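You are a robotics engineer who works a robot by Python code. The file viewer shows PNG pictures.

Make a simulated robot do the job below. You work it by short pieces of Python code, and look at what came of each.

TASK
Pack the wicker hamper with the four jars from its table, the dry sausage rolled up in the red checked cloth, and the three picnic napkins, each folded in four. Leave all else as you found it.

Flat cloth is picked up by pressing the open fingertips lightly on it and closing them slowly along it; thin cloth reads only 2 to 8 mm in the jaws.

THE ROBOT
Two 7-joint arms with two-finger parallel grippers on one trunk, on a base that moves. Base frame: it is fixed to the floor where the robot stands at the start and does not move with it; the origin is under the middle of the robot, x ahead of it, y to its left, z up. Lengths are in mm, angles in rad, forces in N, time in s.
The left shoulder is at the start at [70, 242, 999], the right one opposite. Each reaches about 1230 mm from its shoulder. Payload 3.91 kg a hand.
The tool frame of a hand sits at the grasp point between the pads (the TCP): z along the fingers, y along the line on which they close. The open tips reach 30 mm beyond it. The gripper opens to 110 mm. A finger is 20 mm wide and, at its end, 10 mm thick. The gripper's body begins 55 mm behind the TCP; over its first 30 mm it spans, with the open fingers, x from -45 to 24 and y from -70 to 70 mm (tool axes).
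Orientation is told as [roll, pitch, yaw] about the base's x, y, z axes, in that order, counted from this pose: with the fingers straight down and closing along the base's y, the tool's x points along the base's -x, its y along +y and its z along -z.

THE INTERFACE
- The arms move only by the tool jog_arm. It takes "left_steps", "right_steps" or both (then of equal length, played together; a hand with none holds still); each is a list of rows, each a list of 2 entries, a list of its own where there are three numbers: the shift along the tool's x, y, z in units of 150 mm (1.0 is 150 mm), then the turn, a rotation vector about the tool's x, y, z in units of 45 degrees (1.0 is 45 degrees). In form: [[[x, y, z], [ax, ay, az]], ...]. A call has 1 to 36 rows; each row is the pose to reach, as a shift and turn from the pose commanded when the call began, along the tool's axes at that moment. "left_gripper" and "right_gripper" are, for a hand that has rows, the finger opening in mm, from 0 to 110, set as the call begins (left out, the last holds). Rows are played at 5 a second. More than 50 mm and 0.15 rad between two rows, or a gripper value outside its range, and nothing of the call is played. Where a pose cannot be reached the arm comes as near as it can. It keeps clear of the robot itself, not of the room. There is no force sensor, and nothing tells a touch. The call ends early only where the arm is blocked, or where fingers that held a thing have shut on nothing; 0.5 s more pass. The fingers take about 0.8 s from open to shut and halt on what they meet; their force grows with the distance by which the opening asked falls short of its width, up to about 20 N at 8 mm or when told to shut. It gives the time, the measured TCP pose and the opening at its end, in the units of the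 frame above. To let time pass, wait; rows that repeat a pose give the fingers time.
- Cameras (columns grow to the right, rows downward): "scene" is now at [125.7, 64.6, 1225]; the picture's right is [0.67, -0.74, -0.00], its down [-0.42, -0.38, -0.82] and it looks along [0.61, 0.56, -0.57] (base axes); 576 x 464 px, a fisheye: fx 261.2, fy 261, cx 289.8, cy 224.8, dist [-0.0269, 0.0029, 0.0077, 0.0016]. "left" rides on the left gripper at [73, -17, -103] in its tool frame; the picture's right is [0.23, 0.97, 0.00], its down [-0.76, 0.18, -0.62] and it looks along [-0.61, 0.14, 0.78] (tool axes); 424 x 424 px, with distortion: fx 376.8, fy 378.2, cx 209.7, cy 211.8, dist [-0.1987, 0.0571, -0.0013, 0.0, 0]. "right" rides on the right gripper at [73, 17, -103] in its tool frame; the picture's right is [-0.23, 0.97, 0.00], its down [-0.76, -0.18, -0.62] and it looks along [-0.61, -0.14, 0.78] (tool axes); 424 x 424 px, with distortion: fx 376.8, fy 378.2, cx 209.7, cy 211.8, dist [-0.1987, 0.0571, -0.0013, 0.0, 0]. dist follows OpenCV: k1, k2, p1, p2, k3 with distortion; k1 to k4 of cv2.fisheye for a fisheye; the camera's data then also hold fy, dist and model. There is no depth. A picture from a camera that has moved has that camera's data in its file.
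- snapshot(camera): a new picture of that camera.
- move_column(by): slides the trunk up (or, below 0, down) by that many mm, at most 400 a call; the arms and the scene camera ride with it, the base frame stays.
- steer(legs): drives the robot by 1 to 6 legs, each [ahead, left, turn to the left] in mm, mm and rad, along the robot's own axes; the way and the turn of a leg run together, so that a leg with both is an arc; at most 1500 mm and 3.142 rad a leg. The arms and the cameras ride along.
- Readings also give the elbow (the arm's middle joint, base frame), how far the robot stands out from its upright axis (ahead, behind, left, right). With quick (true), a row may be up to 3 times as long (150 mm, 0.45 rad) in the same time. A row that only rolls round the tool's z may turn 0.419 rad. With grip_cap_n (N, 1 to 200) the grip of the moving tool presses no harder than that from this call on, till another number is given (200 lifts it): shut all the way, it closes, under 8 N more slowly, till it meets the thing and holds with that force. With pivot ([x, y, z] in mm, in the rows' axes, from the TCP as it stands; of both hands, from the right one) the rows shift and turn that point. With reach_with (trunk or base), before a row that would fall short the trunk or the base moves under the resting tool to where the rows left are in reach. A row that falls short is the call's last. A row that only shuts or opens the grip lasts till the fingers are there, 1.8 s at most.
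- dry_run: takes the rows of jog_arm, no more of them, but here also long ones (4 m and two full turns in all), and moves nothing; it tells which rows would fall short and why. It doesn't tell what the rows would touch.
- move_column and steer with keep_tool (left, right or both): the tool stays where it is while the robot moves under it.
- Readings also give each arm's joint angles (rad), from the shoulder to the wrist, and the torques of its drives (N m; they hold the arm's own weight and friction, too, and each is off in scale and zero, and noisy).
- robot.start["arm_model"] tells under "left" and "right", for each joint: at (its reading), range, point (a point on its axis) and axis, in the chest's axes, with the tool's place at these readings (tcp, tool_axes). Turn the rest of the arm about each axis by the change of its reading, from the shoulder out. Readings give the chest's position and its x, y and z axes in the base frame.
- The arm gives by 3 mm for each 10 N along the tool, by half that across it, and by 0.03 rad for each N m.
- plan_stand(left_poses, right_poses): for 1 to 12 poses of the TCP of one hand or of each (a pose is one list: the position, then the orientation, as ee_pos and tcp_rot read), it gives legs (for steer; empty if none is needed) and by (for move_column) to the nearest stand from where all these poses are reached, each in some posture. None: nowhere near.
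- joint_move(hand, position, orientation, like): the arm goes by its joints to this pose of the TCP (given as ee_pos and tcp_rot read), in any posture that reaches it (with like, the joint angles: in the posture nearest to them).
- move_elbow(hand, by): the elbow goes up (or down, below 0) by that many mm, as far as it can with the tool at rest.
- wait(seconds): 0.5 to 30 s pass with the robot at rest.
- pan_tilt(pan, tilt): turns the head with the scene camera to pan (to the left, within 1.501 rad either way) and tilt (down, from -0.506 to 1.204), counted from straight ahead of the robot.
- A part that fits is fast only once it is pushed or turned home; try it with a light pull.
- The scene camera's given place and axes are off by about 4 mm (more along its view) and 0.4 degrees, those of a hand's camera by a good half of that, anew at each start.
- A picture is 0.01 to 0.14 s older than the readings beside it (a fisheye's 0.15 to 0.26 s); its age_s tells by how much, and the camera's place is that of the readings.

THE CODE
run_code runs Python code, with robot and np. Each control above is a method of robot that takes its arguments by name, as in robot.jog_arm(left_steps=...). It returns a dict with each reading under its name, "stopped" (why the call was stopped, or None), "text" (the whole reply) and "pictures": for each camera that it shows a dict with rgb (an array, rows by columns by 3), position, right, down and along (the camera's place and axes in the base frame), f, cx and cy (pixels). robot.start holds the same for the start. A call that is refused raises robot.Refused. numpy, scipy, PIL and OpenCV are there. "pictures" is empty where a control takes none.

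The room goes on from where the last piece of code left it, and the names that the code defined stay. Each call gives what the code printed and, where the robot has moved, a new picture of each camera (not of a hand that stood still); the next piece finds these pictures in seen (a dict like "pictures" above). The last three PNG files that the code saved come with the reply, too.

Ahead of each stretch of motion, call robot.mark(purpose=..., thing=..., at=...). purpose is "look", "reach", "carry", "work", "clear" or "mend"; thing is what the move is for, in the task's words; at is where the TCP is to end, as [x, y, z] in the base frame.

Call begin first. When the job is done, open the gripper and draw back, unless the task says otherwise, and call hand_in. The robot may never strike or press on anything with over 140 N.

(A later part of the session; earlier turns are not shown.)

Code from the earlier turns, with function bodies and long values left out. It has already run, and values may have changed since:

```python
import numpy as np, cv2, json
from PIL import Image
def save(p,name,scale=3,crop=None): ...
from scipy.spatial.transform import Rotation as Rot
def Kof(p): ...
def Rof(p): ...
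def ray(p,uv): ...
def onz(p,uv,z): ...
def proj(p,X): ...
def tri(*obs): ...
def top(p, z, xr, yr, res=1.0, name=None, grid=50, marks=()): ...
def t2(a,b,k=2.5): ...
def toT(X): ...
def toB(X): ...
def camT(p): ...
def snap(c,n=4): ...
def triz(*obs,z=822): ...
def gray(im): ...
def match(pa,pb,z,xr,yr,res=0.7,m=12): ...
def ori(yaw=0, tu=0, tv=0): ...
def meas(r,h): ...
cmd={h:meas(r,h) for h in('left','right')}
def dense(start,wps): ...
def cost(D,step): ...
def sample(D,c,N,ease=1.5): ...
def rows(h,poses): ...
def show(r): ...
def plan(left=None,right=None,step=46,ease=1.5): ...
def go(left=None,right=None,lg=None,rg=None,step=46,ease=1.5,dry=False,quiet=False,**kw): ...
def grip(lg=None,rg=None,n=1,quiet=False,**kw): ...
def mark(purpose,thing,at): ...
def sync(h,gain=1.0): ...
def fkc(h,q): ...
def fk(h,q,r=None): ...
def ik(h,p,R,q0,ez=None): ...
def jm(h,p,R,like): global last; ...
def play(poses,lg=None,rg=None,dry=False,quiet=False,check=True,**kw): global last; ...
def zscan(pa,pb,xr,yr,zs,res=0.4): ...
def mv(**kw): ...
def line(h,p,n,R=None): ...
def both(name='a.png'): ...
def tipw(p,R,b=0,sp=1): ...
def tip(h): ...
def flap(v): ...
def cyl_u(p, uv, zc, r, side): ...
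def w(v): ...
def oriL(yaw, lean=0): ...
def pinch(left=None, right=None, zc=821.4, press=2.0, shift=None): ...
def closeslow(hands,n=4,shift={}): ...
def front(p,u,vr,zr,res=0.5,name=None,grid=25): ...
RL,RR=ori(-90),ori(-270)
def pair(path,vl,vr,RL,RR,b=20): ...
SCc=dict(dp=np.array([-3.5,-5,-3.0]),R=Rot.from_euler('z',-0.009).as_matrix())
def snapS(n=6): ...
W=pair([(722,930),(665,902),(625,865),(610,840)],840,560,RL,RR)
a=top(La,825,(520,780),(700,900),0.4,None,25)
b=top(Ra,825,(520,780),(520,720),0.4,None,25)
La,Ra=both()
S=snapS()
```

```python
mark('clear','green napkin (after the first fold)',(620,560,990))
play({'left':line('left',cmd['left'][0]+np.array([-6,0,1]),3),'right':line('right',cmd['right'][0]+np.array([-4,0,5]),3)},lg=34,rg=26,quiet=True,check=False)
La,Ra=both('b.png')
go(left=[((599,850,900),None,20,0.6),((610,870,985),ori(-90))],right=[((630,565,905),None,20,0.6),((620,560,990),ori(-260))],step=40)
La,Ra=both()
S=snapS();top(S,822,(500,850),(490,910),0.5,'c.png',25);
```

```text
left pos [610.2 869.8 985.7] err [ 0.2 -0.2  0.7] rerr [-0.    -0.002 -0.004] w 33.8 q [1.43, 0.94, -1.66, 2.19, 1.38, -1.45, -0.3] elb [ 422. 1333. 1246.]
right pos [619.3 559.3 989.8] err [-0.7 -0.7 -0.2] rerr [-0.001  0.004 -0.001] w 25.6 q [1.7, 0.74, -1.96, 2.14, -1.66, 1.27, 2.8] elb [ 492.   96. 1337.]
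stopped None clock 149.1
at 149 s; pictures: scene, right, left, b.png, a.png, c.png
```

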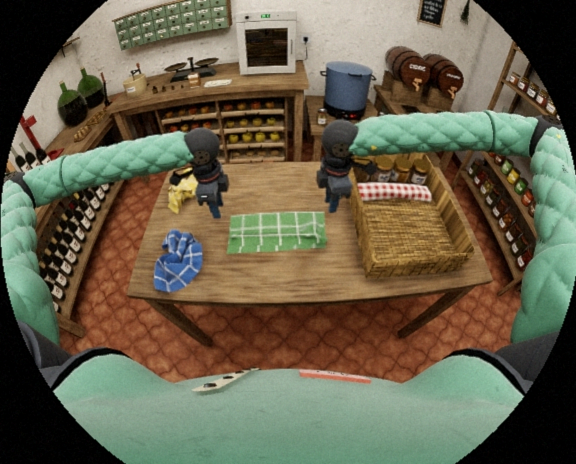

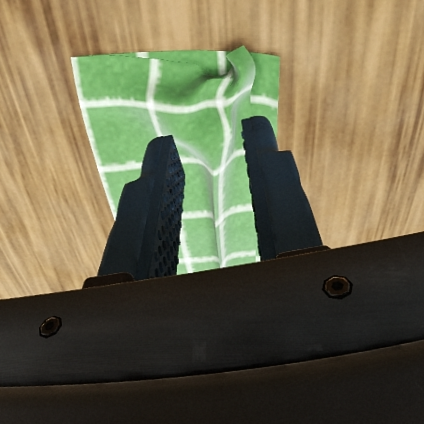

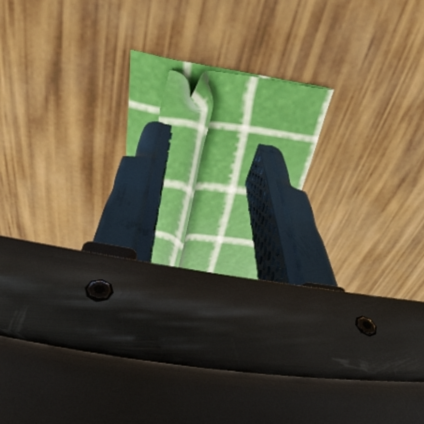

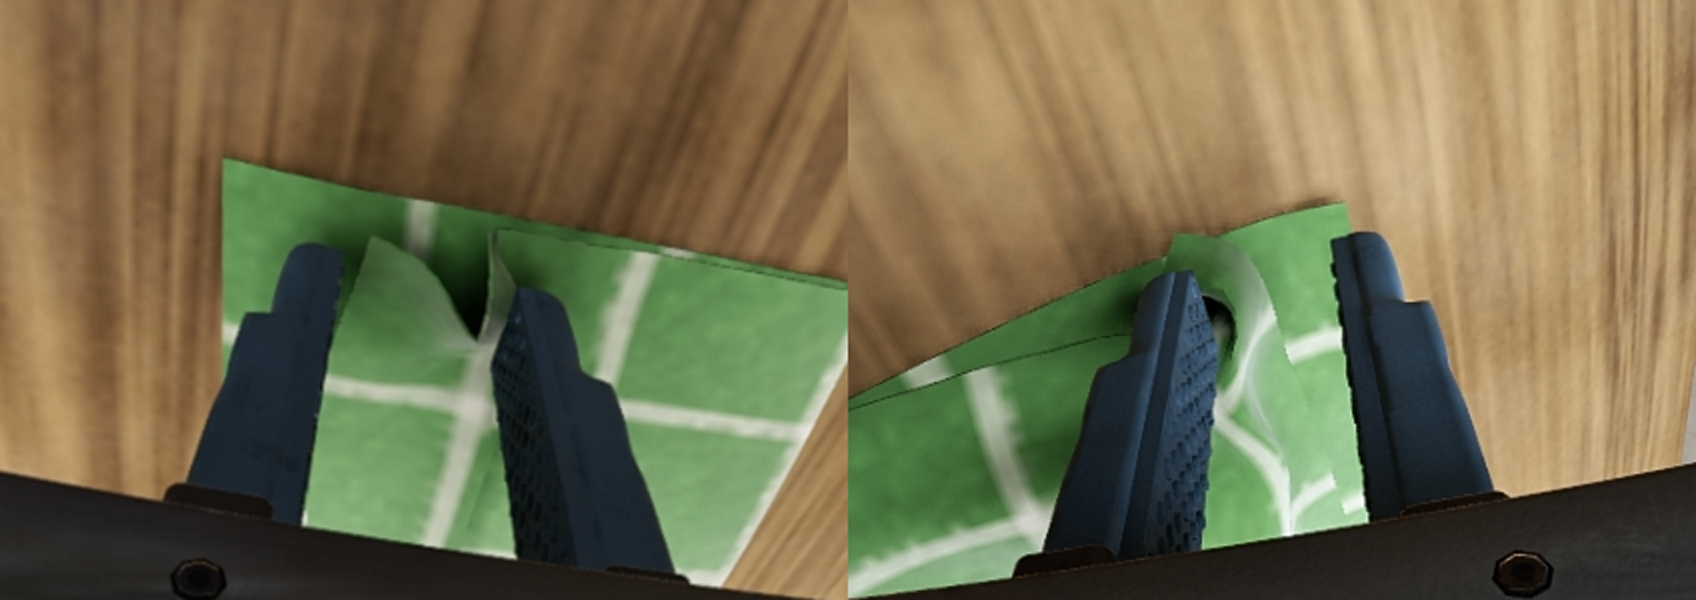

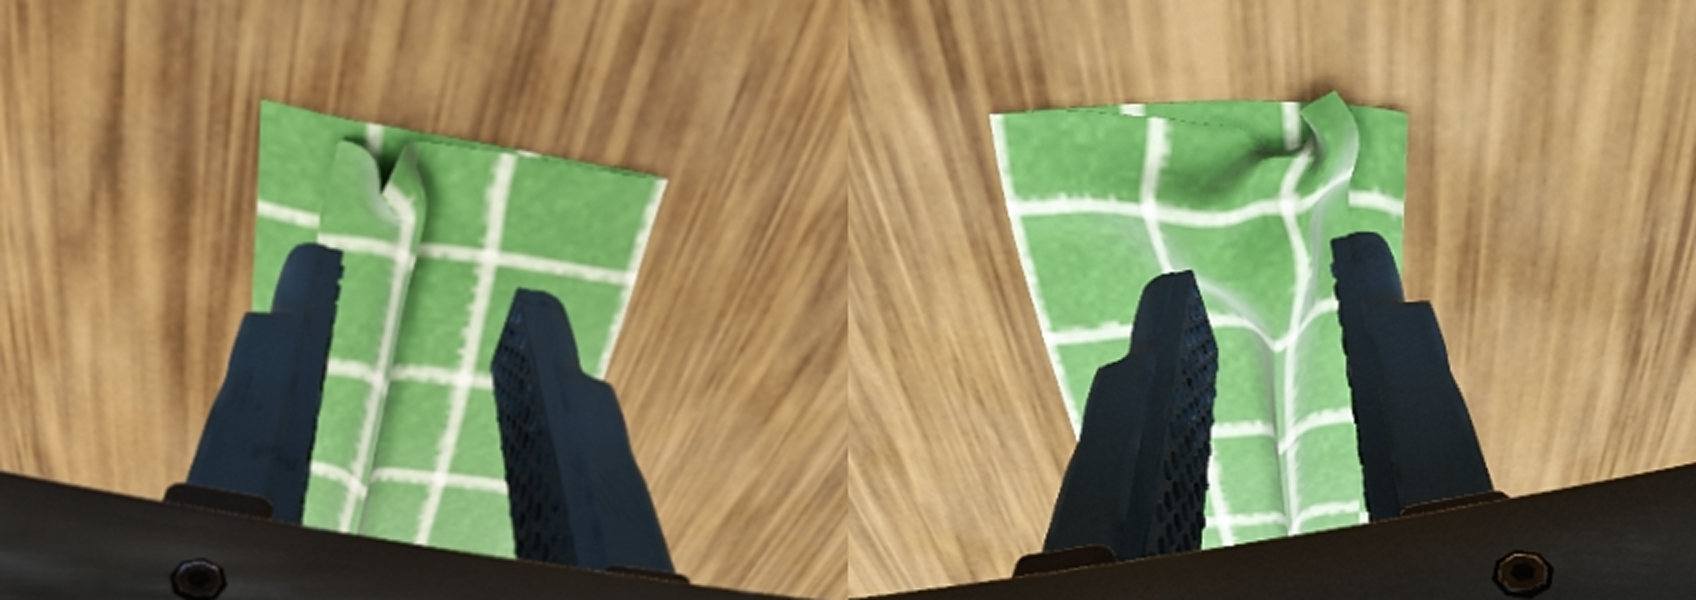

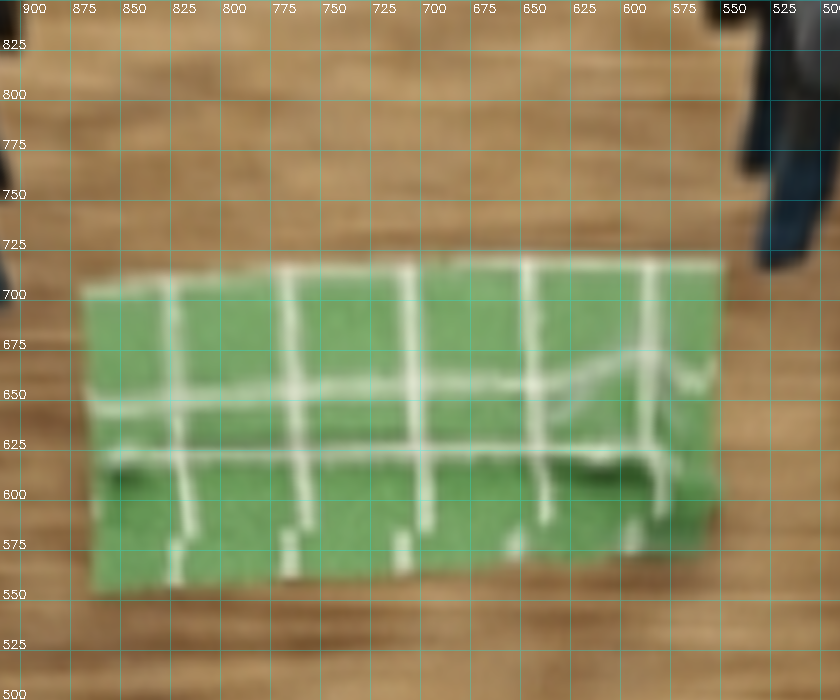

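```python
mark('work','green napkin (smooth the top layer)',(548,590,857))
sync('left',0.7)
RL,RR=ori(-90),ori(-264)
go(left=[tipw((675,828,860),RL,20),tipw((668,828,826.5),RL,4,0.5),tipw((545,828,826.5),RL,4,0.45),tipw((535,835,850),RL,10),tipw((560,870,950),RL)],
   right=[tipw((695,588,860),RR,20),tipw((688,588,826.5),RR,4,0.5),tipw((555,588,826.5),RR,4,0.45),tipw((545,583,850),RR,10),tipw((590,570,950),ori(-250))],lg=8,rg=8,step=40)
La,Ra=both()
S=snapS();top(S,822,(500,850),(490,910),0.5,'c.png',25);
```

```text
left pos [560.1 869.8 979.4] err [ 0.1 -0.2 -0.6] rerr [-0.002 -0.     0.001] w 7.6 q [1.42, 0.97, -1.68, 2.3, 1.34, -1.45, -0.22] elb [ 406. 1344. 1243.]
right pos [589.4 570.7 979.5] err [-0.6  0.7 -0.5] rerr [-0.002 -0.001 -0.003] w 7.1 q [1.61, 0.74, -1.88, 2.2, -1.73, 1.33, 2.69] elb [ 492.   94. 1301.]
stopped None clock 153.7
at 154 s; pictures: scene, right, left, a.png, c.png
```

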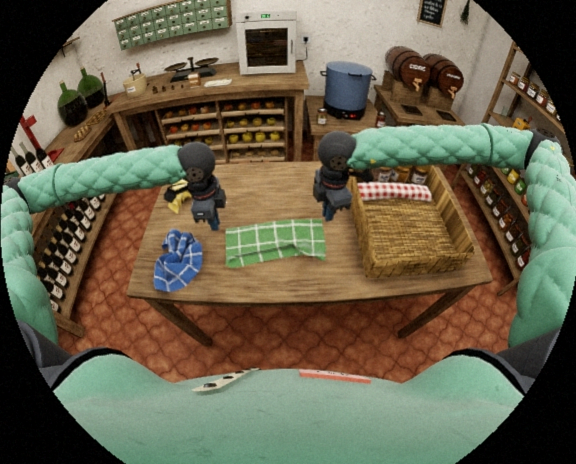

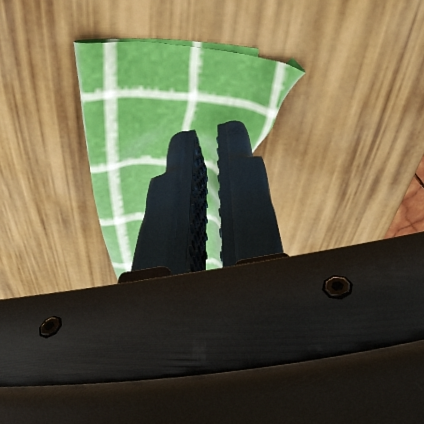

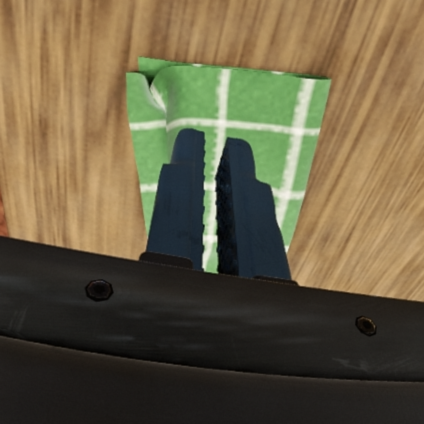

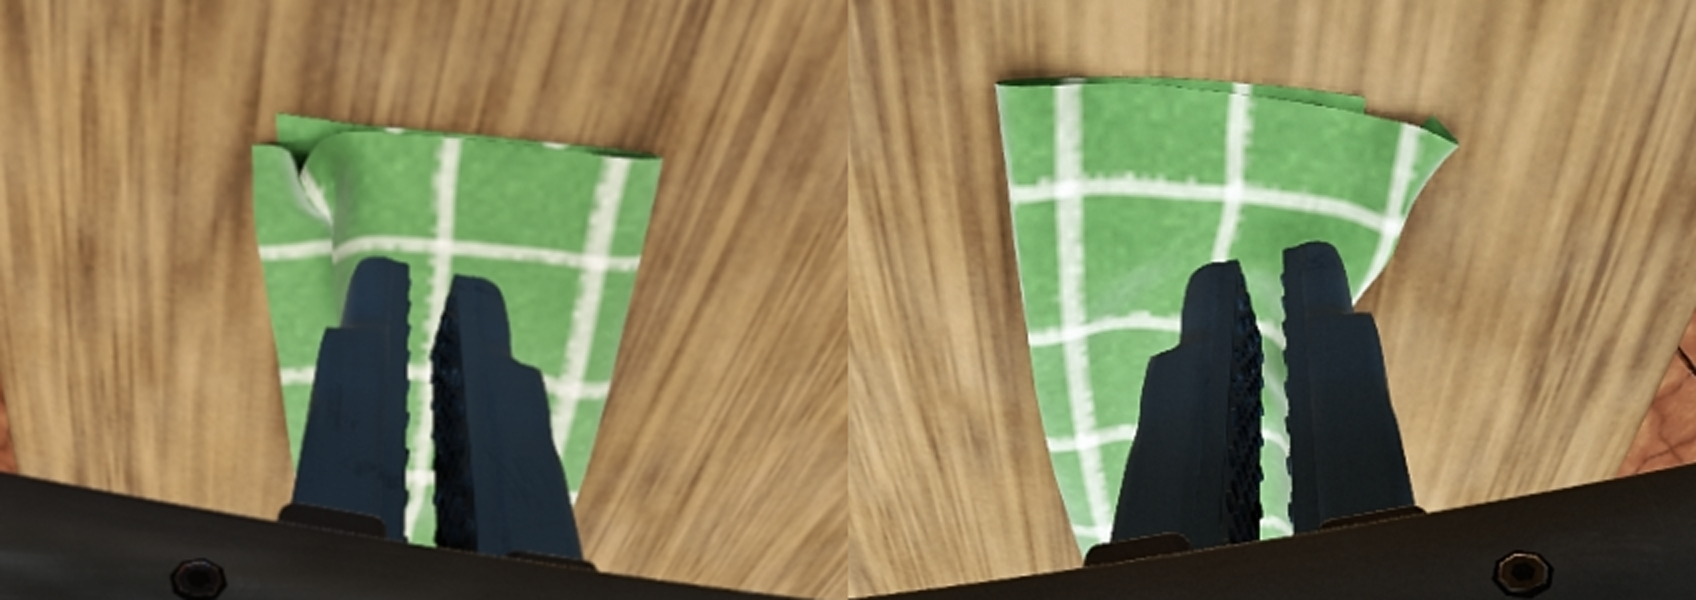

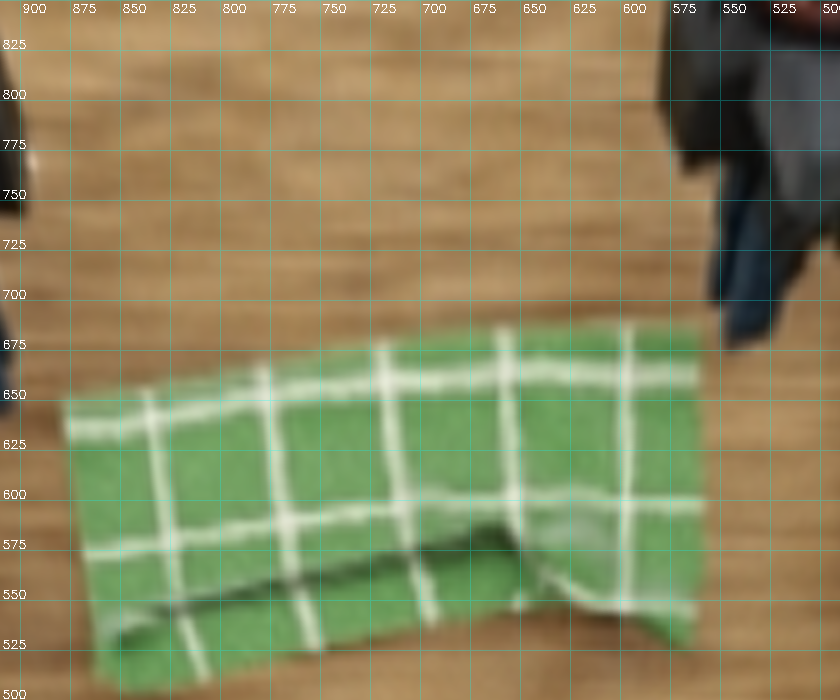

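```python
La,Ra=snap('left',6),snap('right',6); S=snapS(12)
save(La,'a.png',5,(105,35,345,270)); save(Ra,'b.png',5,(65,20,320,280))
a=top(La,823,(470,720),(700,900),0.4,None,25);b=top(Ra,823,(470,720),(520,720),0.4,None,25)
Image.fromarray(np.hstack([a,b])).save('c.png')
```

```text
at 154 s; pictures: a.png, b.png, c.png
```

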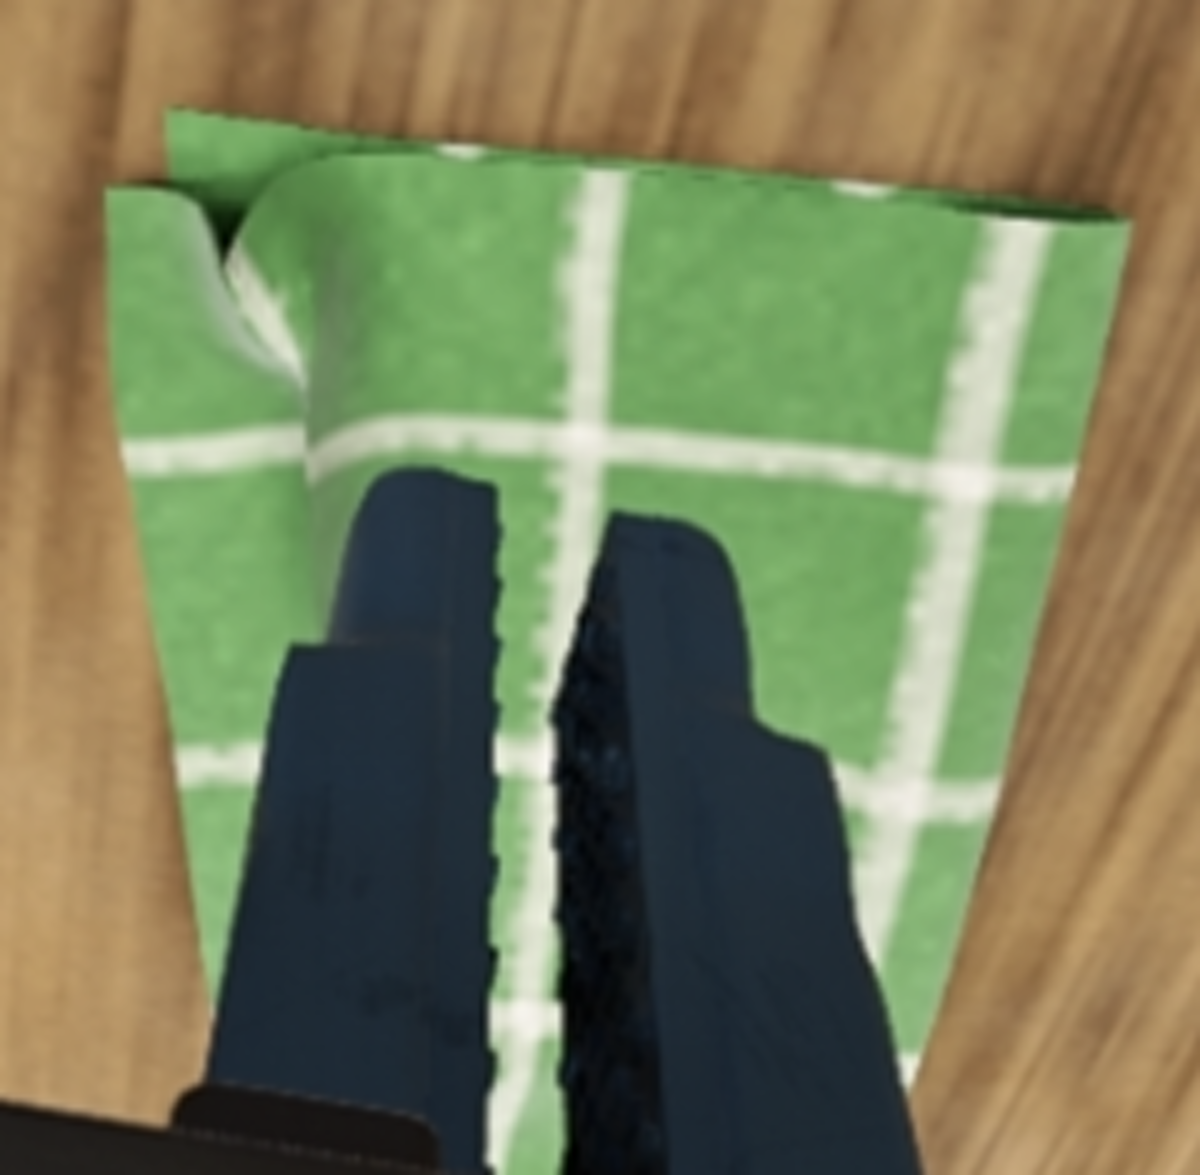

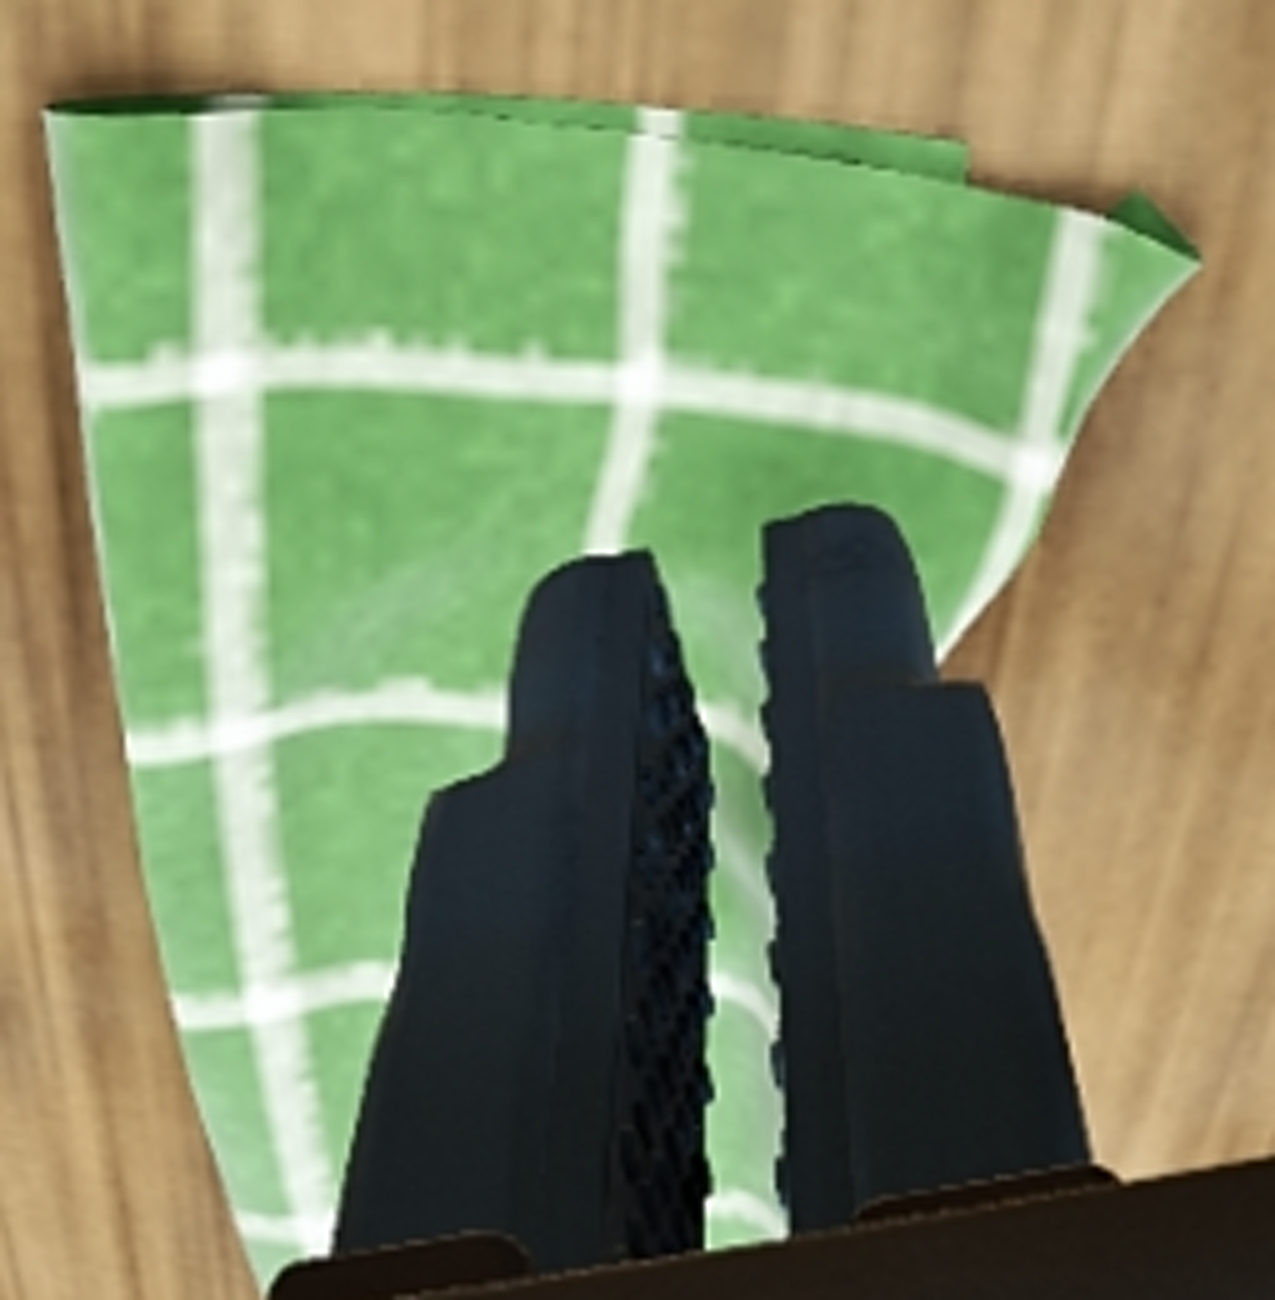

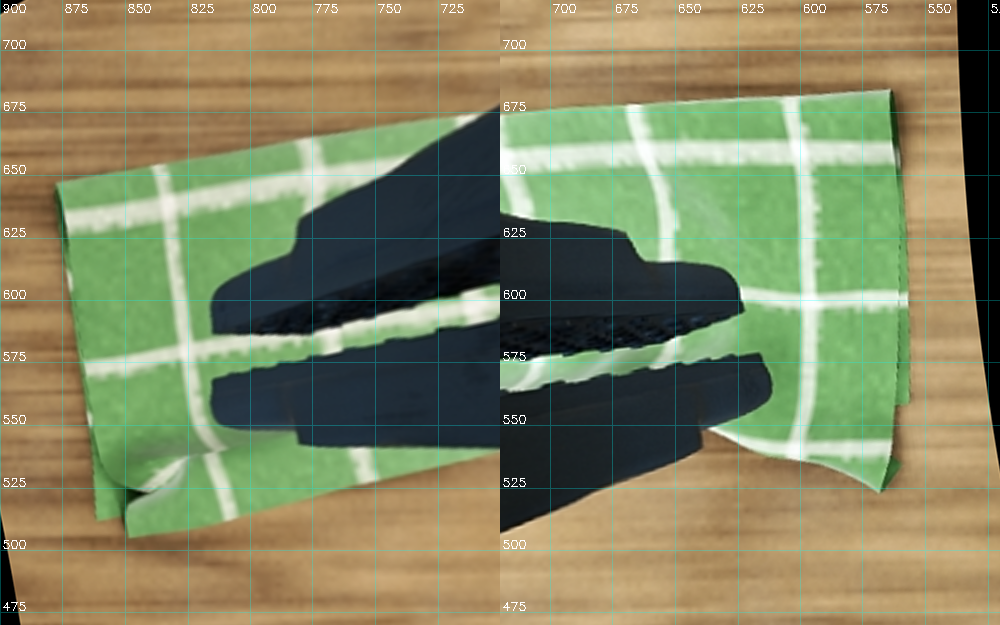

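```python
mark('mend','green napkin (open it out again)',(540,832,856))
RL,RR=ori(-80),ori(-261)
go(left=[tipw((541,832,850),RL,10),tipw((541,832,825.5),RL,0,0.35)],right=[tipw((537,582,850),RR,10),tipw((537,582,824.5),RR,0,0.35)],lg=44,rg=40)
La,Ra=both('b.png')
r=closeslow(['left','right'],n=3)
La,Ra=both()
```

```text
left pos [540.8 831.4 854.7] err [-0.2 -0.6 -0.8] rerr [-0.001  0.004  0.002] w 43.5 q [1.25, 0.86, -1.77, 2.22, 1.12, -1.35, 0.04] elb [ 432. 1306. 1172.]
right pos [536.7 582.  854. ] err [-0.3  0.  -0.5] rerr [-0.005 -0.001 -0.001] w 40.1 q [1.42, 0.7, -1.97, 2.2, -1.98, 1.26, 3.0] elb [ 499.  113. 1219.]
stopped None clock 155.4
left pos [541.  831.4 856.7] err [ 0.  -0.6  1.2] rerr [-0.005 -0.003  0.002] w 2.5 q [1.25, 0.87, -1.77, 2.22, 1.12, -1.35, 0.04] elb [ 431. 1307. 1172.]
right pos [537.3 581.7 854.6] err [ 0.3 -0.3  0.1] rerr [-0.002  0.002 -0.001] w 2.1 q [1.42, 0.7, -1.96, 2.2, -1.97, 1.25, 3.0] elb [ 499.  112. 1219.]
stopped None clock 159.6
at 160 s; pictures: scene, right, left, b.png, a.png
```

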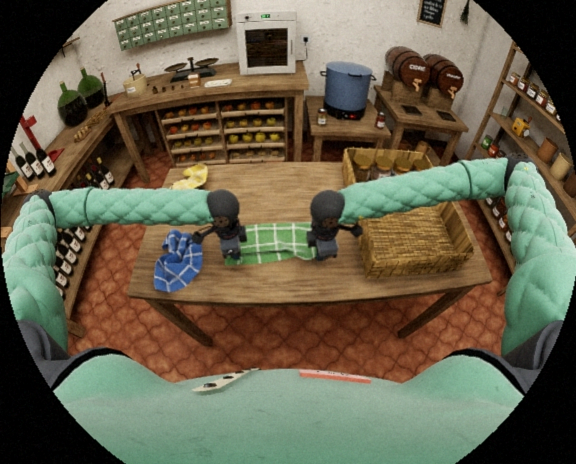

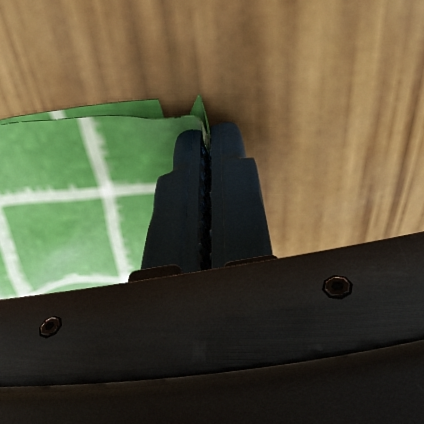

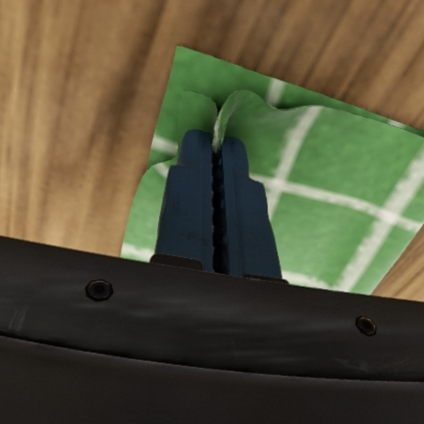

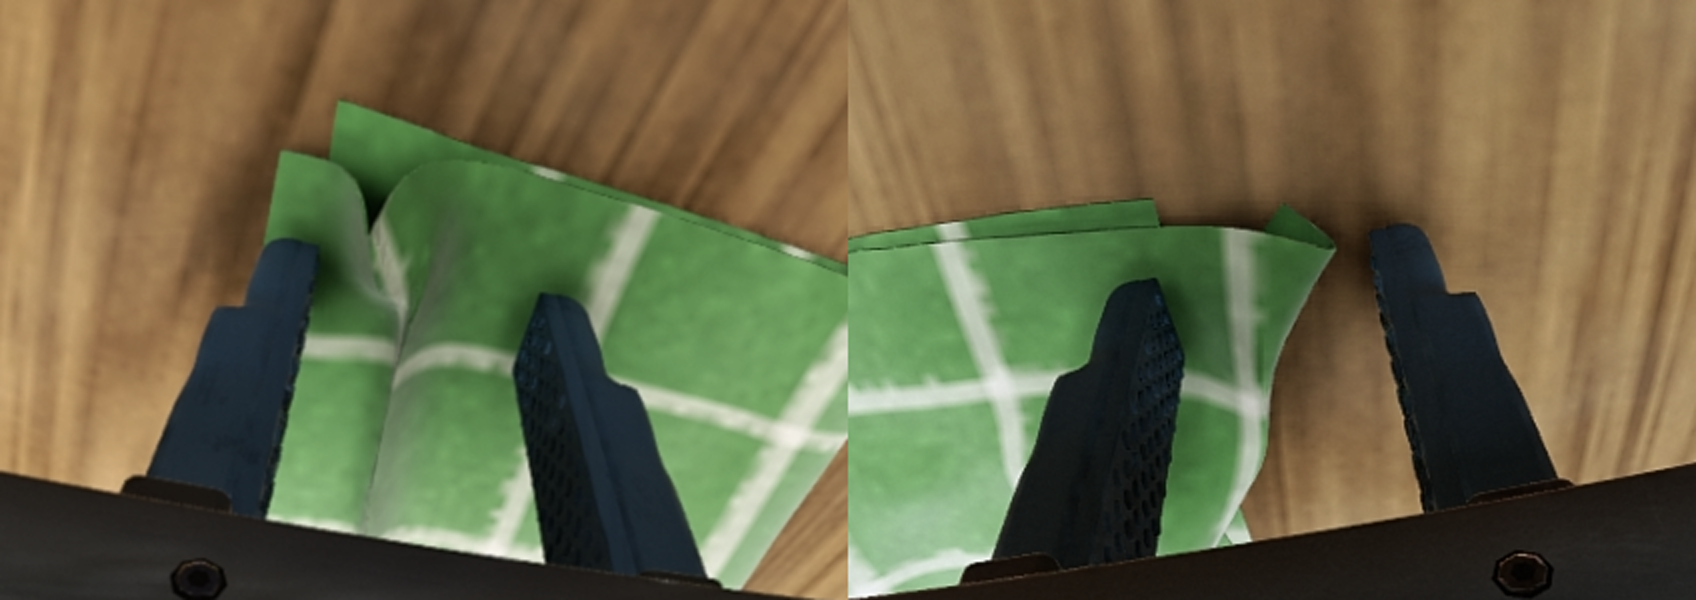

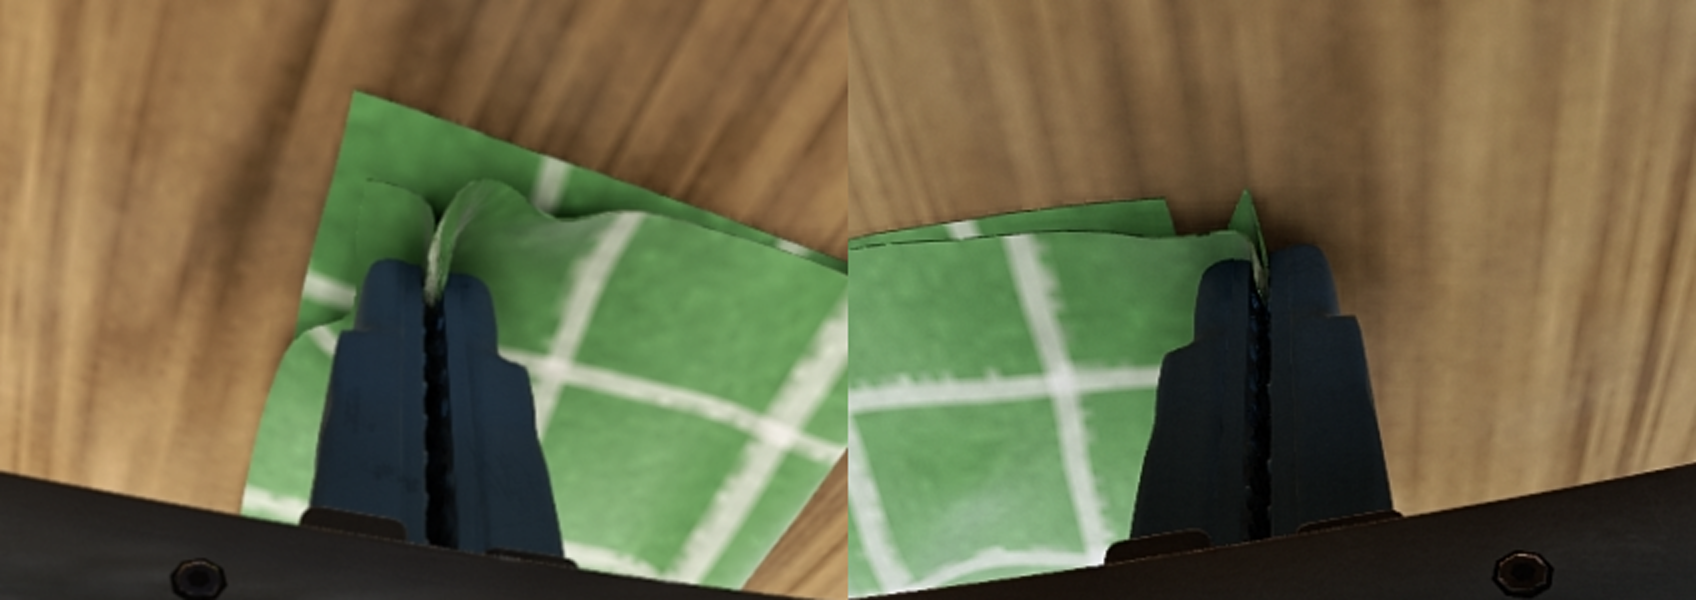

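```python
mark('mend','green napkin (lay it out flat)',(865,576,890))
PL=[(560,832,890,-82,0),(640,834,945,-86,-10),(730,836,928,-90,-25),(790,838,885,-90,-35),(834,838,866,-90,-40)]
PR=[(562,582,898,-261,-3),(655,580,960,-265,-12),(748,578,938,-270,-25),(806,576,890,-270,-35),(848,576,866,-270,-40)]
mk=lambda P,b=25:[tipw(p[:3],ori(p[3],p[4]),b if i<len(P)-1 else 0) for i,p in enumerate(P)]
go(left=mk(PL),right=mk(PR),step=30)
La,Ra=both()
S=snapS();top(S,822,(500,950),(490,910),0.5,'c.png',25);
```

```text
left pos [853.9 838.3 887.6] err [ 0.6  0.3 -1.4] rerr [0.003 0.002 0.008] w 2.5 q [1.34, 0.43, -1.67, 1.09, 1.9, -1.84, -0.88] elb [ 566. 1112. 1181.]
right pos [868.7 576.  888.8] err [ 1.4  0.  -0.2] rerr [ 0.    -0.     0.002] w 2.1 q [1.41, 0.31, -1.81, 0.99, -1.12, 1.79, 2.23] elb [ 589.  303. 1205.]
stopped None clock 164.0
at 164 s; pictures: scene, right, left, a.png, c.png
```

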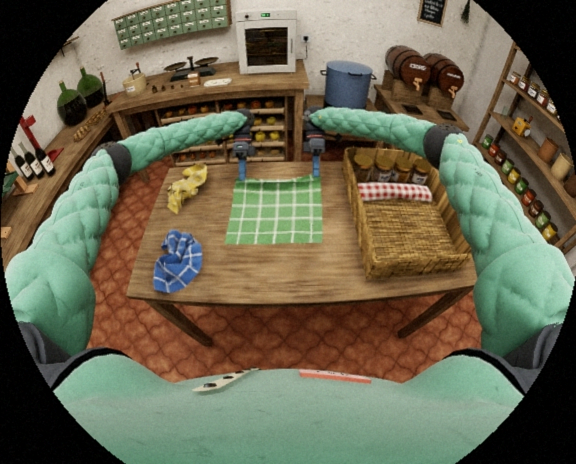

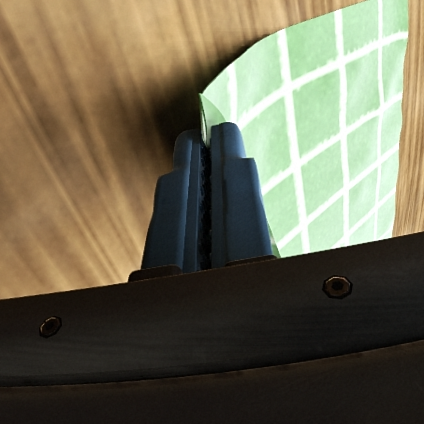

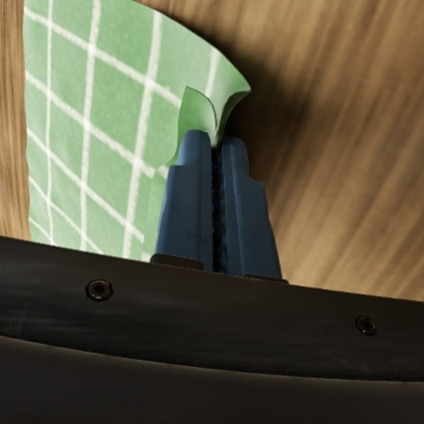

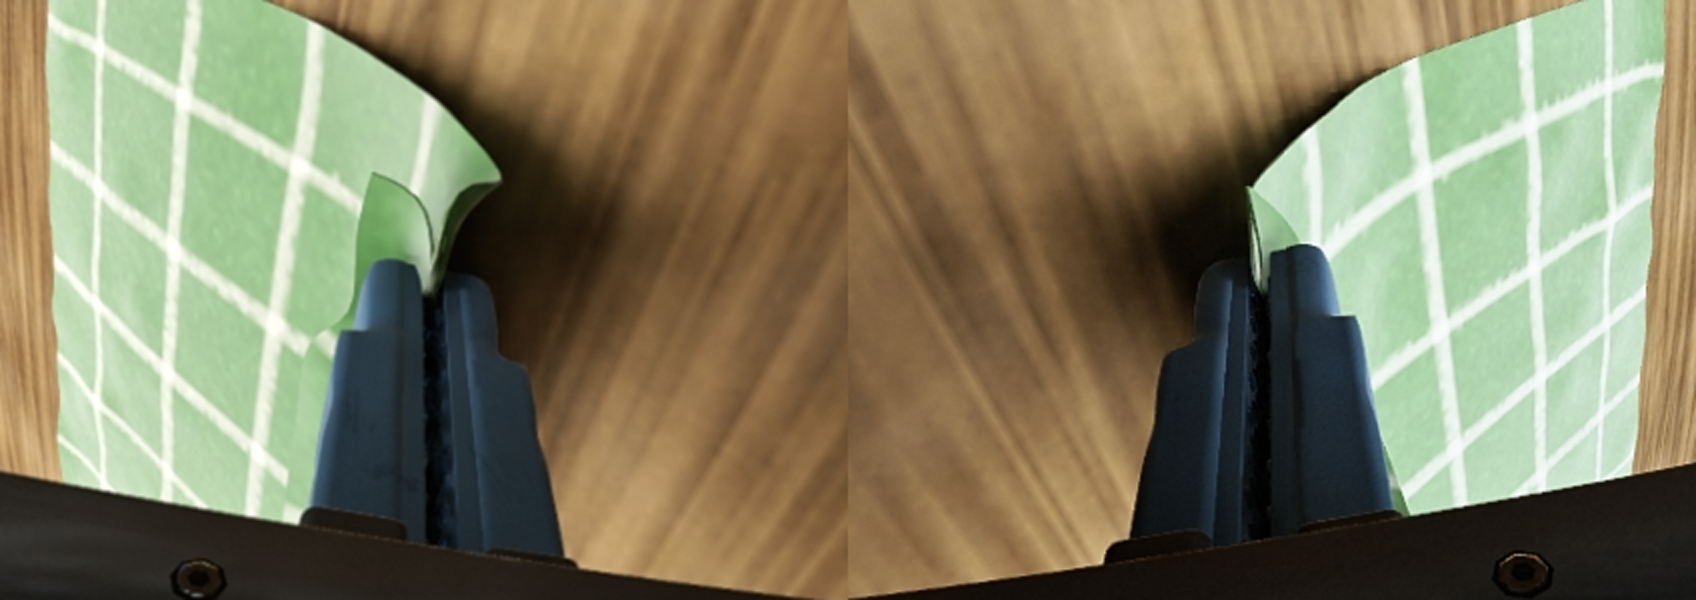

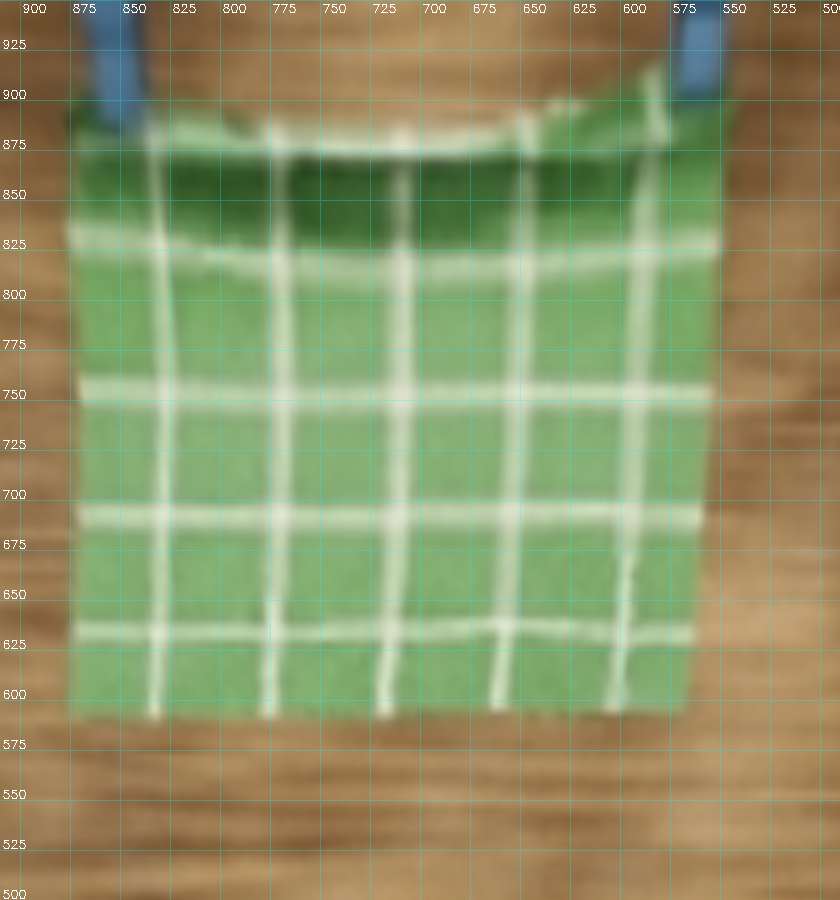

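```python
mark('clear','green napkin (far edge)',(880,576,925))
play({h:[cmd[h]]*2 for h in cmd},lg=36,rg=36,quiet=True)
go(left=[tipw((860,838,890),ori(-90,-38),15),tipw((830,836,945),ori(-90,-15),30),tipw((800,834,935),ori(-90,0))],
   right=[tipw((872,576,890),ori(-270,-38),15),tipw((835,580,945),ori(-270,-15),30),tipw((800,584,935),ori(-270,0))],step=40)
La,Ra=both()
S=snapS();top(S,822,(500,950),(490,910),0.5,'c.png',25);
```

```text
left pos [800.5 835.2 964.2] err [ 0.5  1.2 -0.8] rerr [-0.005  0.004  0.001] w 35.5 q [1.46, 0.7, -1.67, 1.73, 1.46, -1.41, -0.53] elb [ 507. 1241. 1245.]
right pos [800.4 584.  965.1] err [0.4 0.  0.1] rerr [-0.     0.003  0.002] w 36.1 q [1.6, 0.58, -1.85, 1.7, -1.59, 1.3, 2.68] elb [ 543.  167. 1298.]
stopped None clock 168.2
at 168 s; pictures: scene, right, left, a.png, c.png
```

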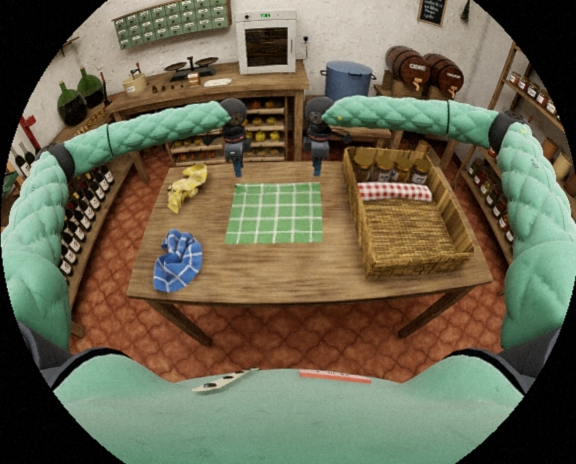

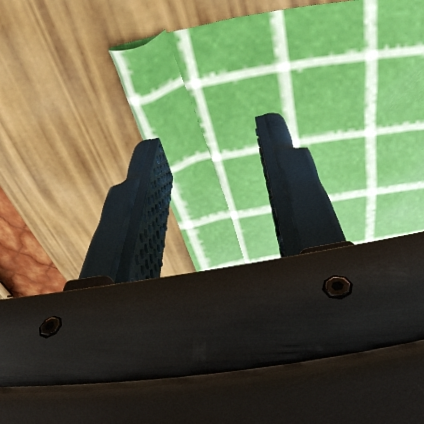

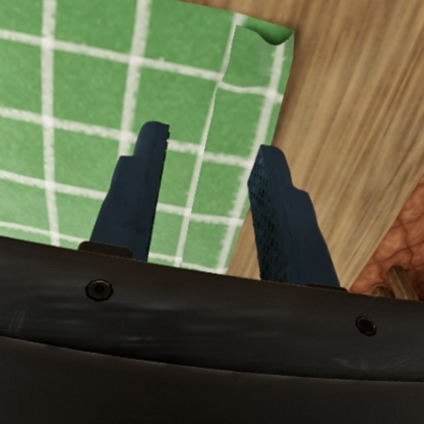

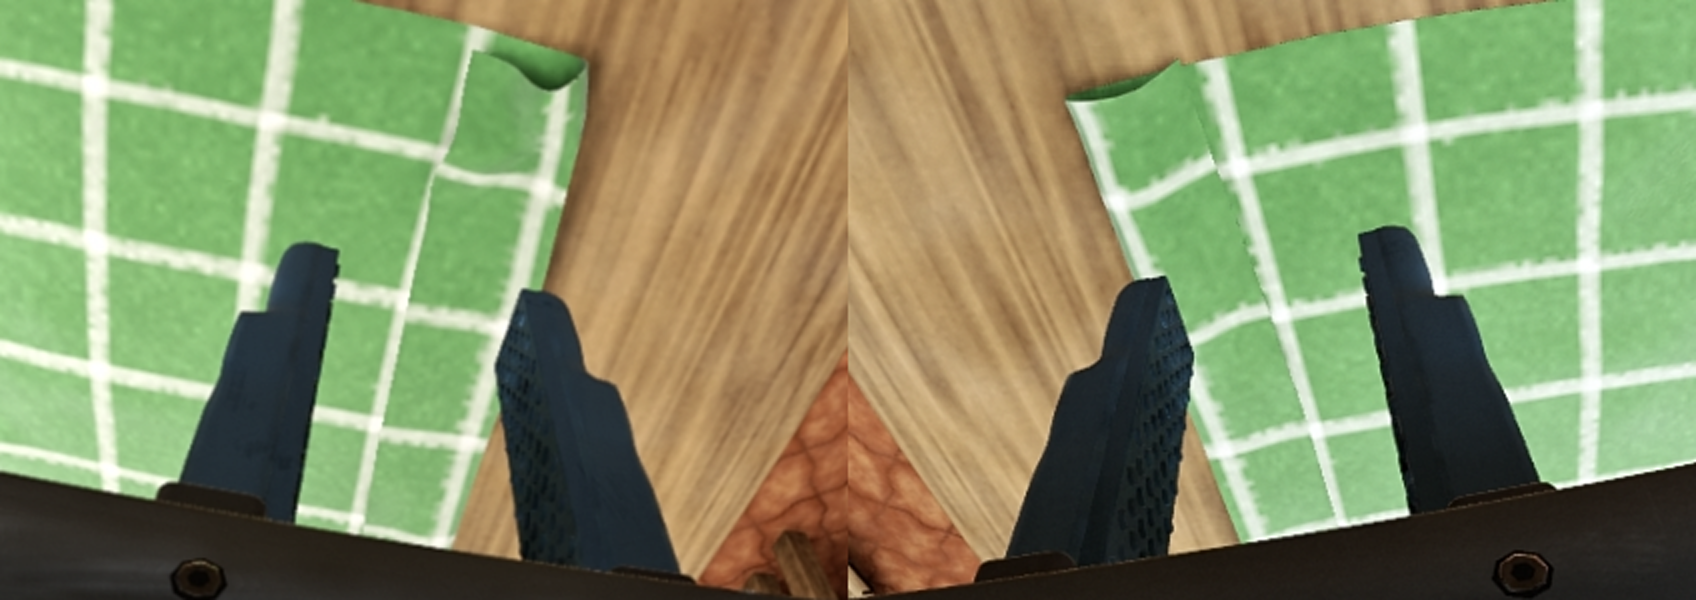

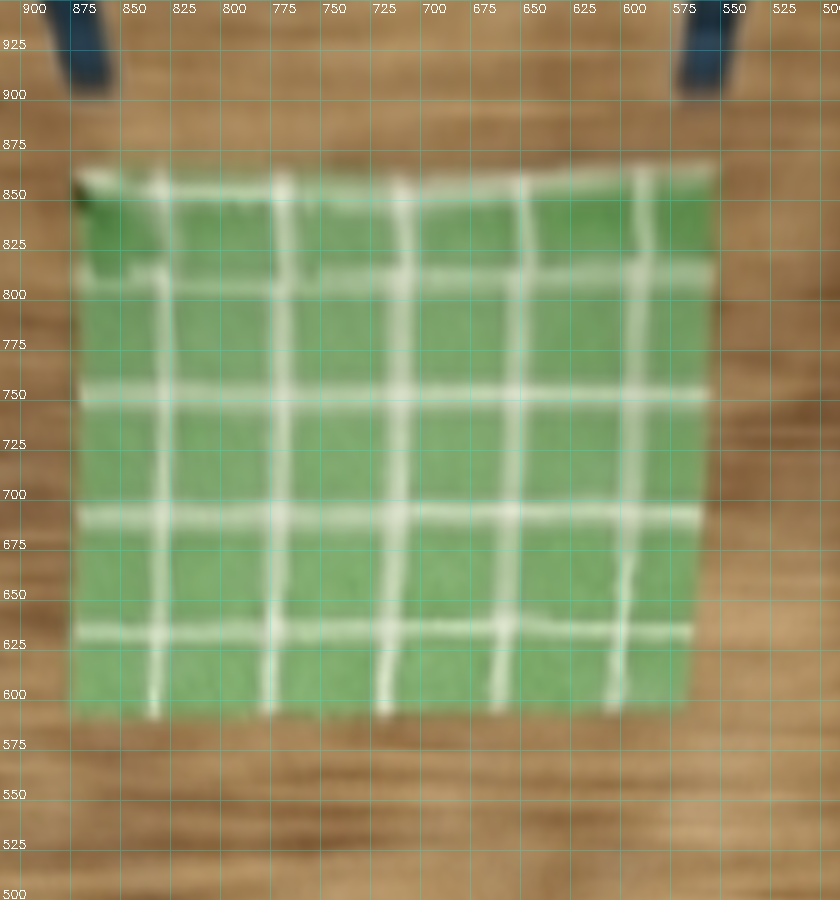

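```python
a=top(La,821.4,(640,900),(700,900),0.4,None,10);b=top(Ra,821.4,(640,900),(520,720),0.4,None,10)
Image.fromarray(np.hstack([a,b])).save('a.png')
```

```text
at 168 s; pictures: a.png
```

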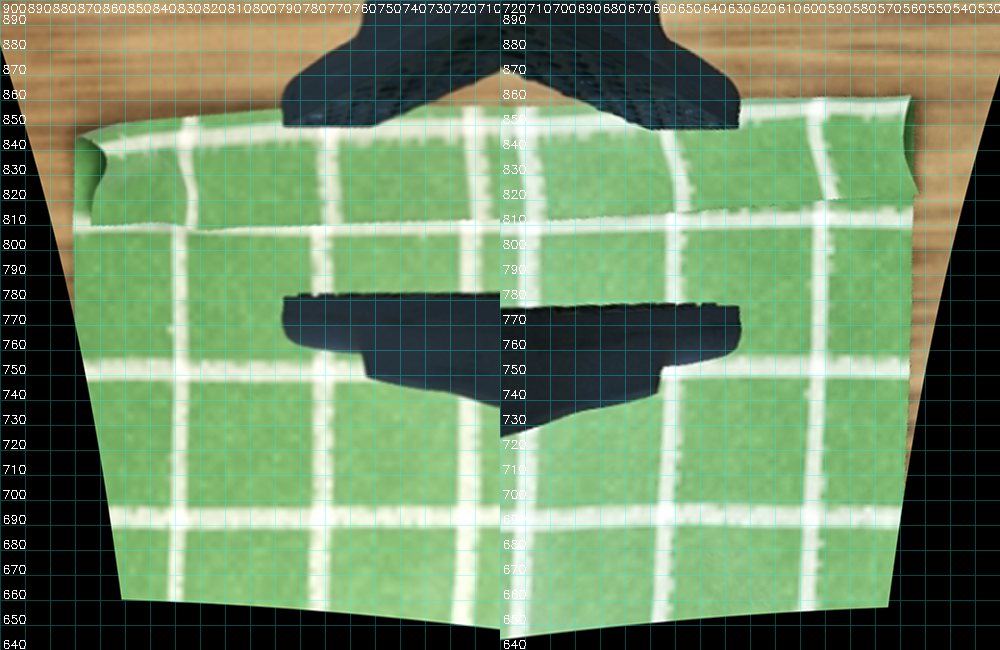

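```python
mark('work','green napkin (pinch the middle line, first fold)',(749,601,851))
go(**pinch(left=((748,825),ori(-90)),right=((748.5,601),ori(-270))),quiet=True)
r=closeslow(['left','right'])
La,Ra=both('b.png')
assert r['left_gripper_width']>1 and r['right_gripper_width']>1
RL,RR=ori(-90),ori(-269)
go(**pair([(745,900),(725,965),(670,1000)],825,601,RL,RR,30),step=30)
La,Ra=both()
S=snapS();front(S,670,(520,910),(800,1050),0.4,'c.png');
```

```text
left pos [748.  825.8 851.1] err [0.  0.8 1.7] rerr [-0.002 -0.     0.002] w 2.1 q [1.34, 0.7, -1.74, 1.77, 1.32, -1.3, -0.45] elb [ 498. 1241. 1192.]
right pos [748.9 600.7 850.9] err [ 0.4 -0.3  1.5] rerr [-0.002  0.    -0.005] w 2.1 q [1.48, 0.55, -1.93, 1.73, -1.73, 1.18, 2.8] elb [ 546.  181. 1241.]
stopped None clock 173.4
left pos [ 670.   825.7 1029.5] err [ 0.   0.7 -0.5] rerr [-0.002 -0.     0.002] w 2.1 q [1.52, 0.82, -1.65, 2.07, 1.47, -1.48, -0.31] elb [ 471. 1288. 1274.]
right pos [ 670.2  601.1 1029.6] err [ 0.2  0.1 -0.4] rerr [-0.003 -0.     0.002] w 2.1 q [1.68, 0.65, -1.84, 2.03, -1.59, 1.35, 2.91] elb [ 519.  133. 1338.]
stopped None clock 175.8
at 177 s; pictures: scene, right, left, b.png, a.png, c.png
```

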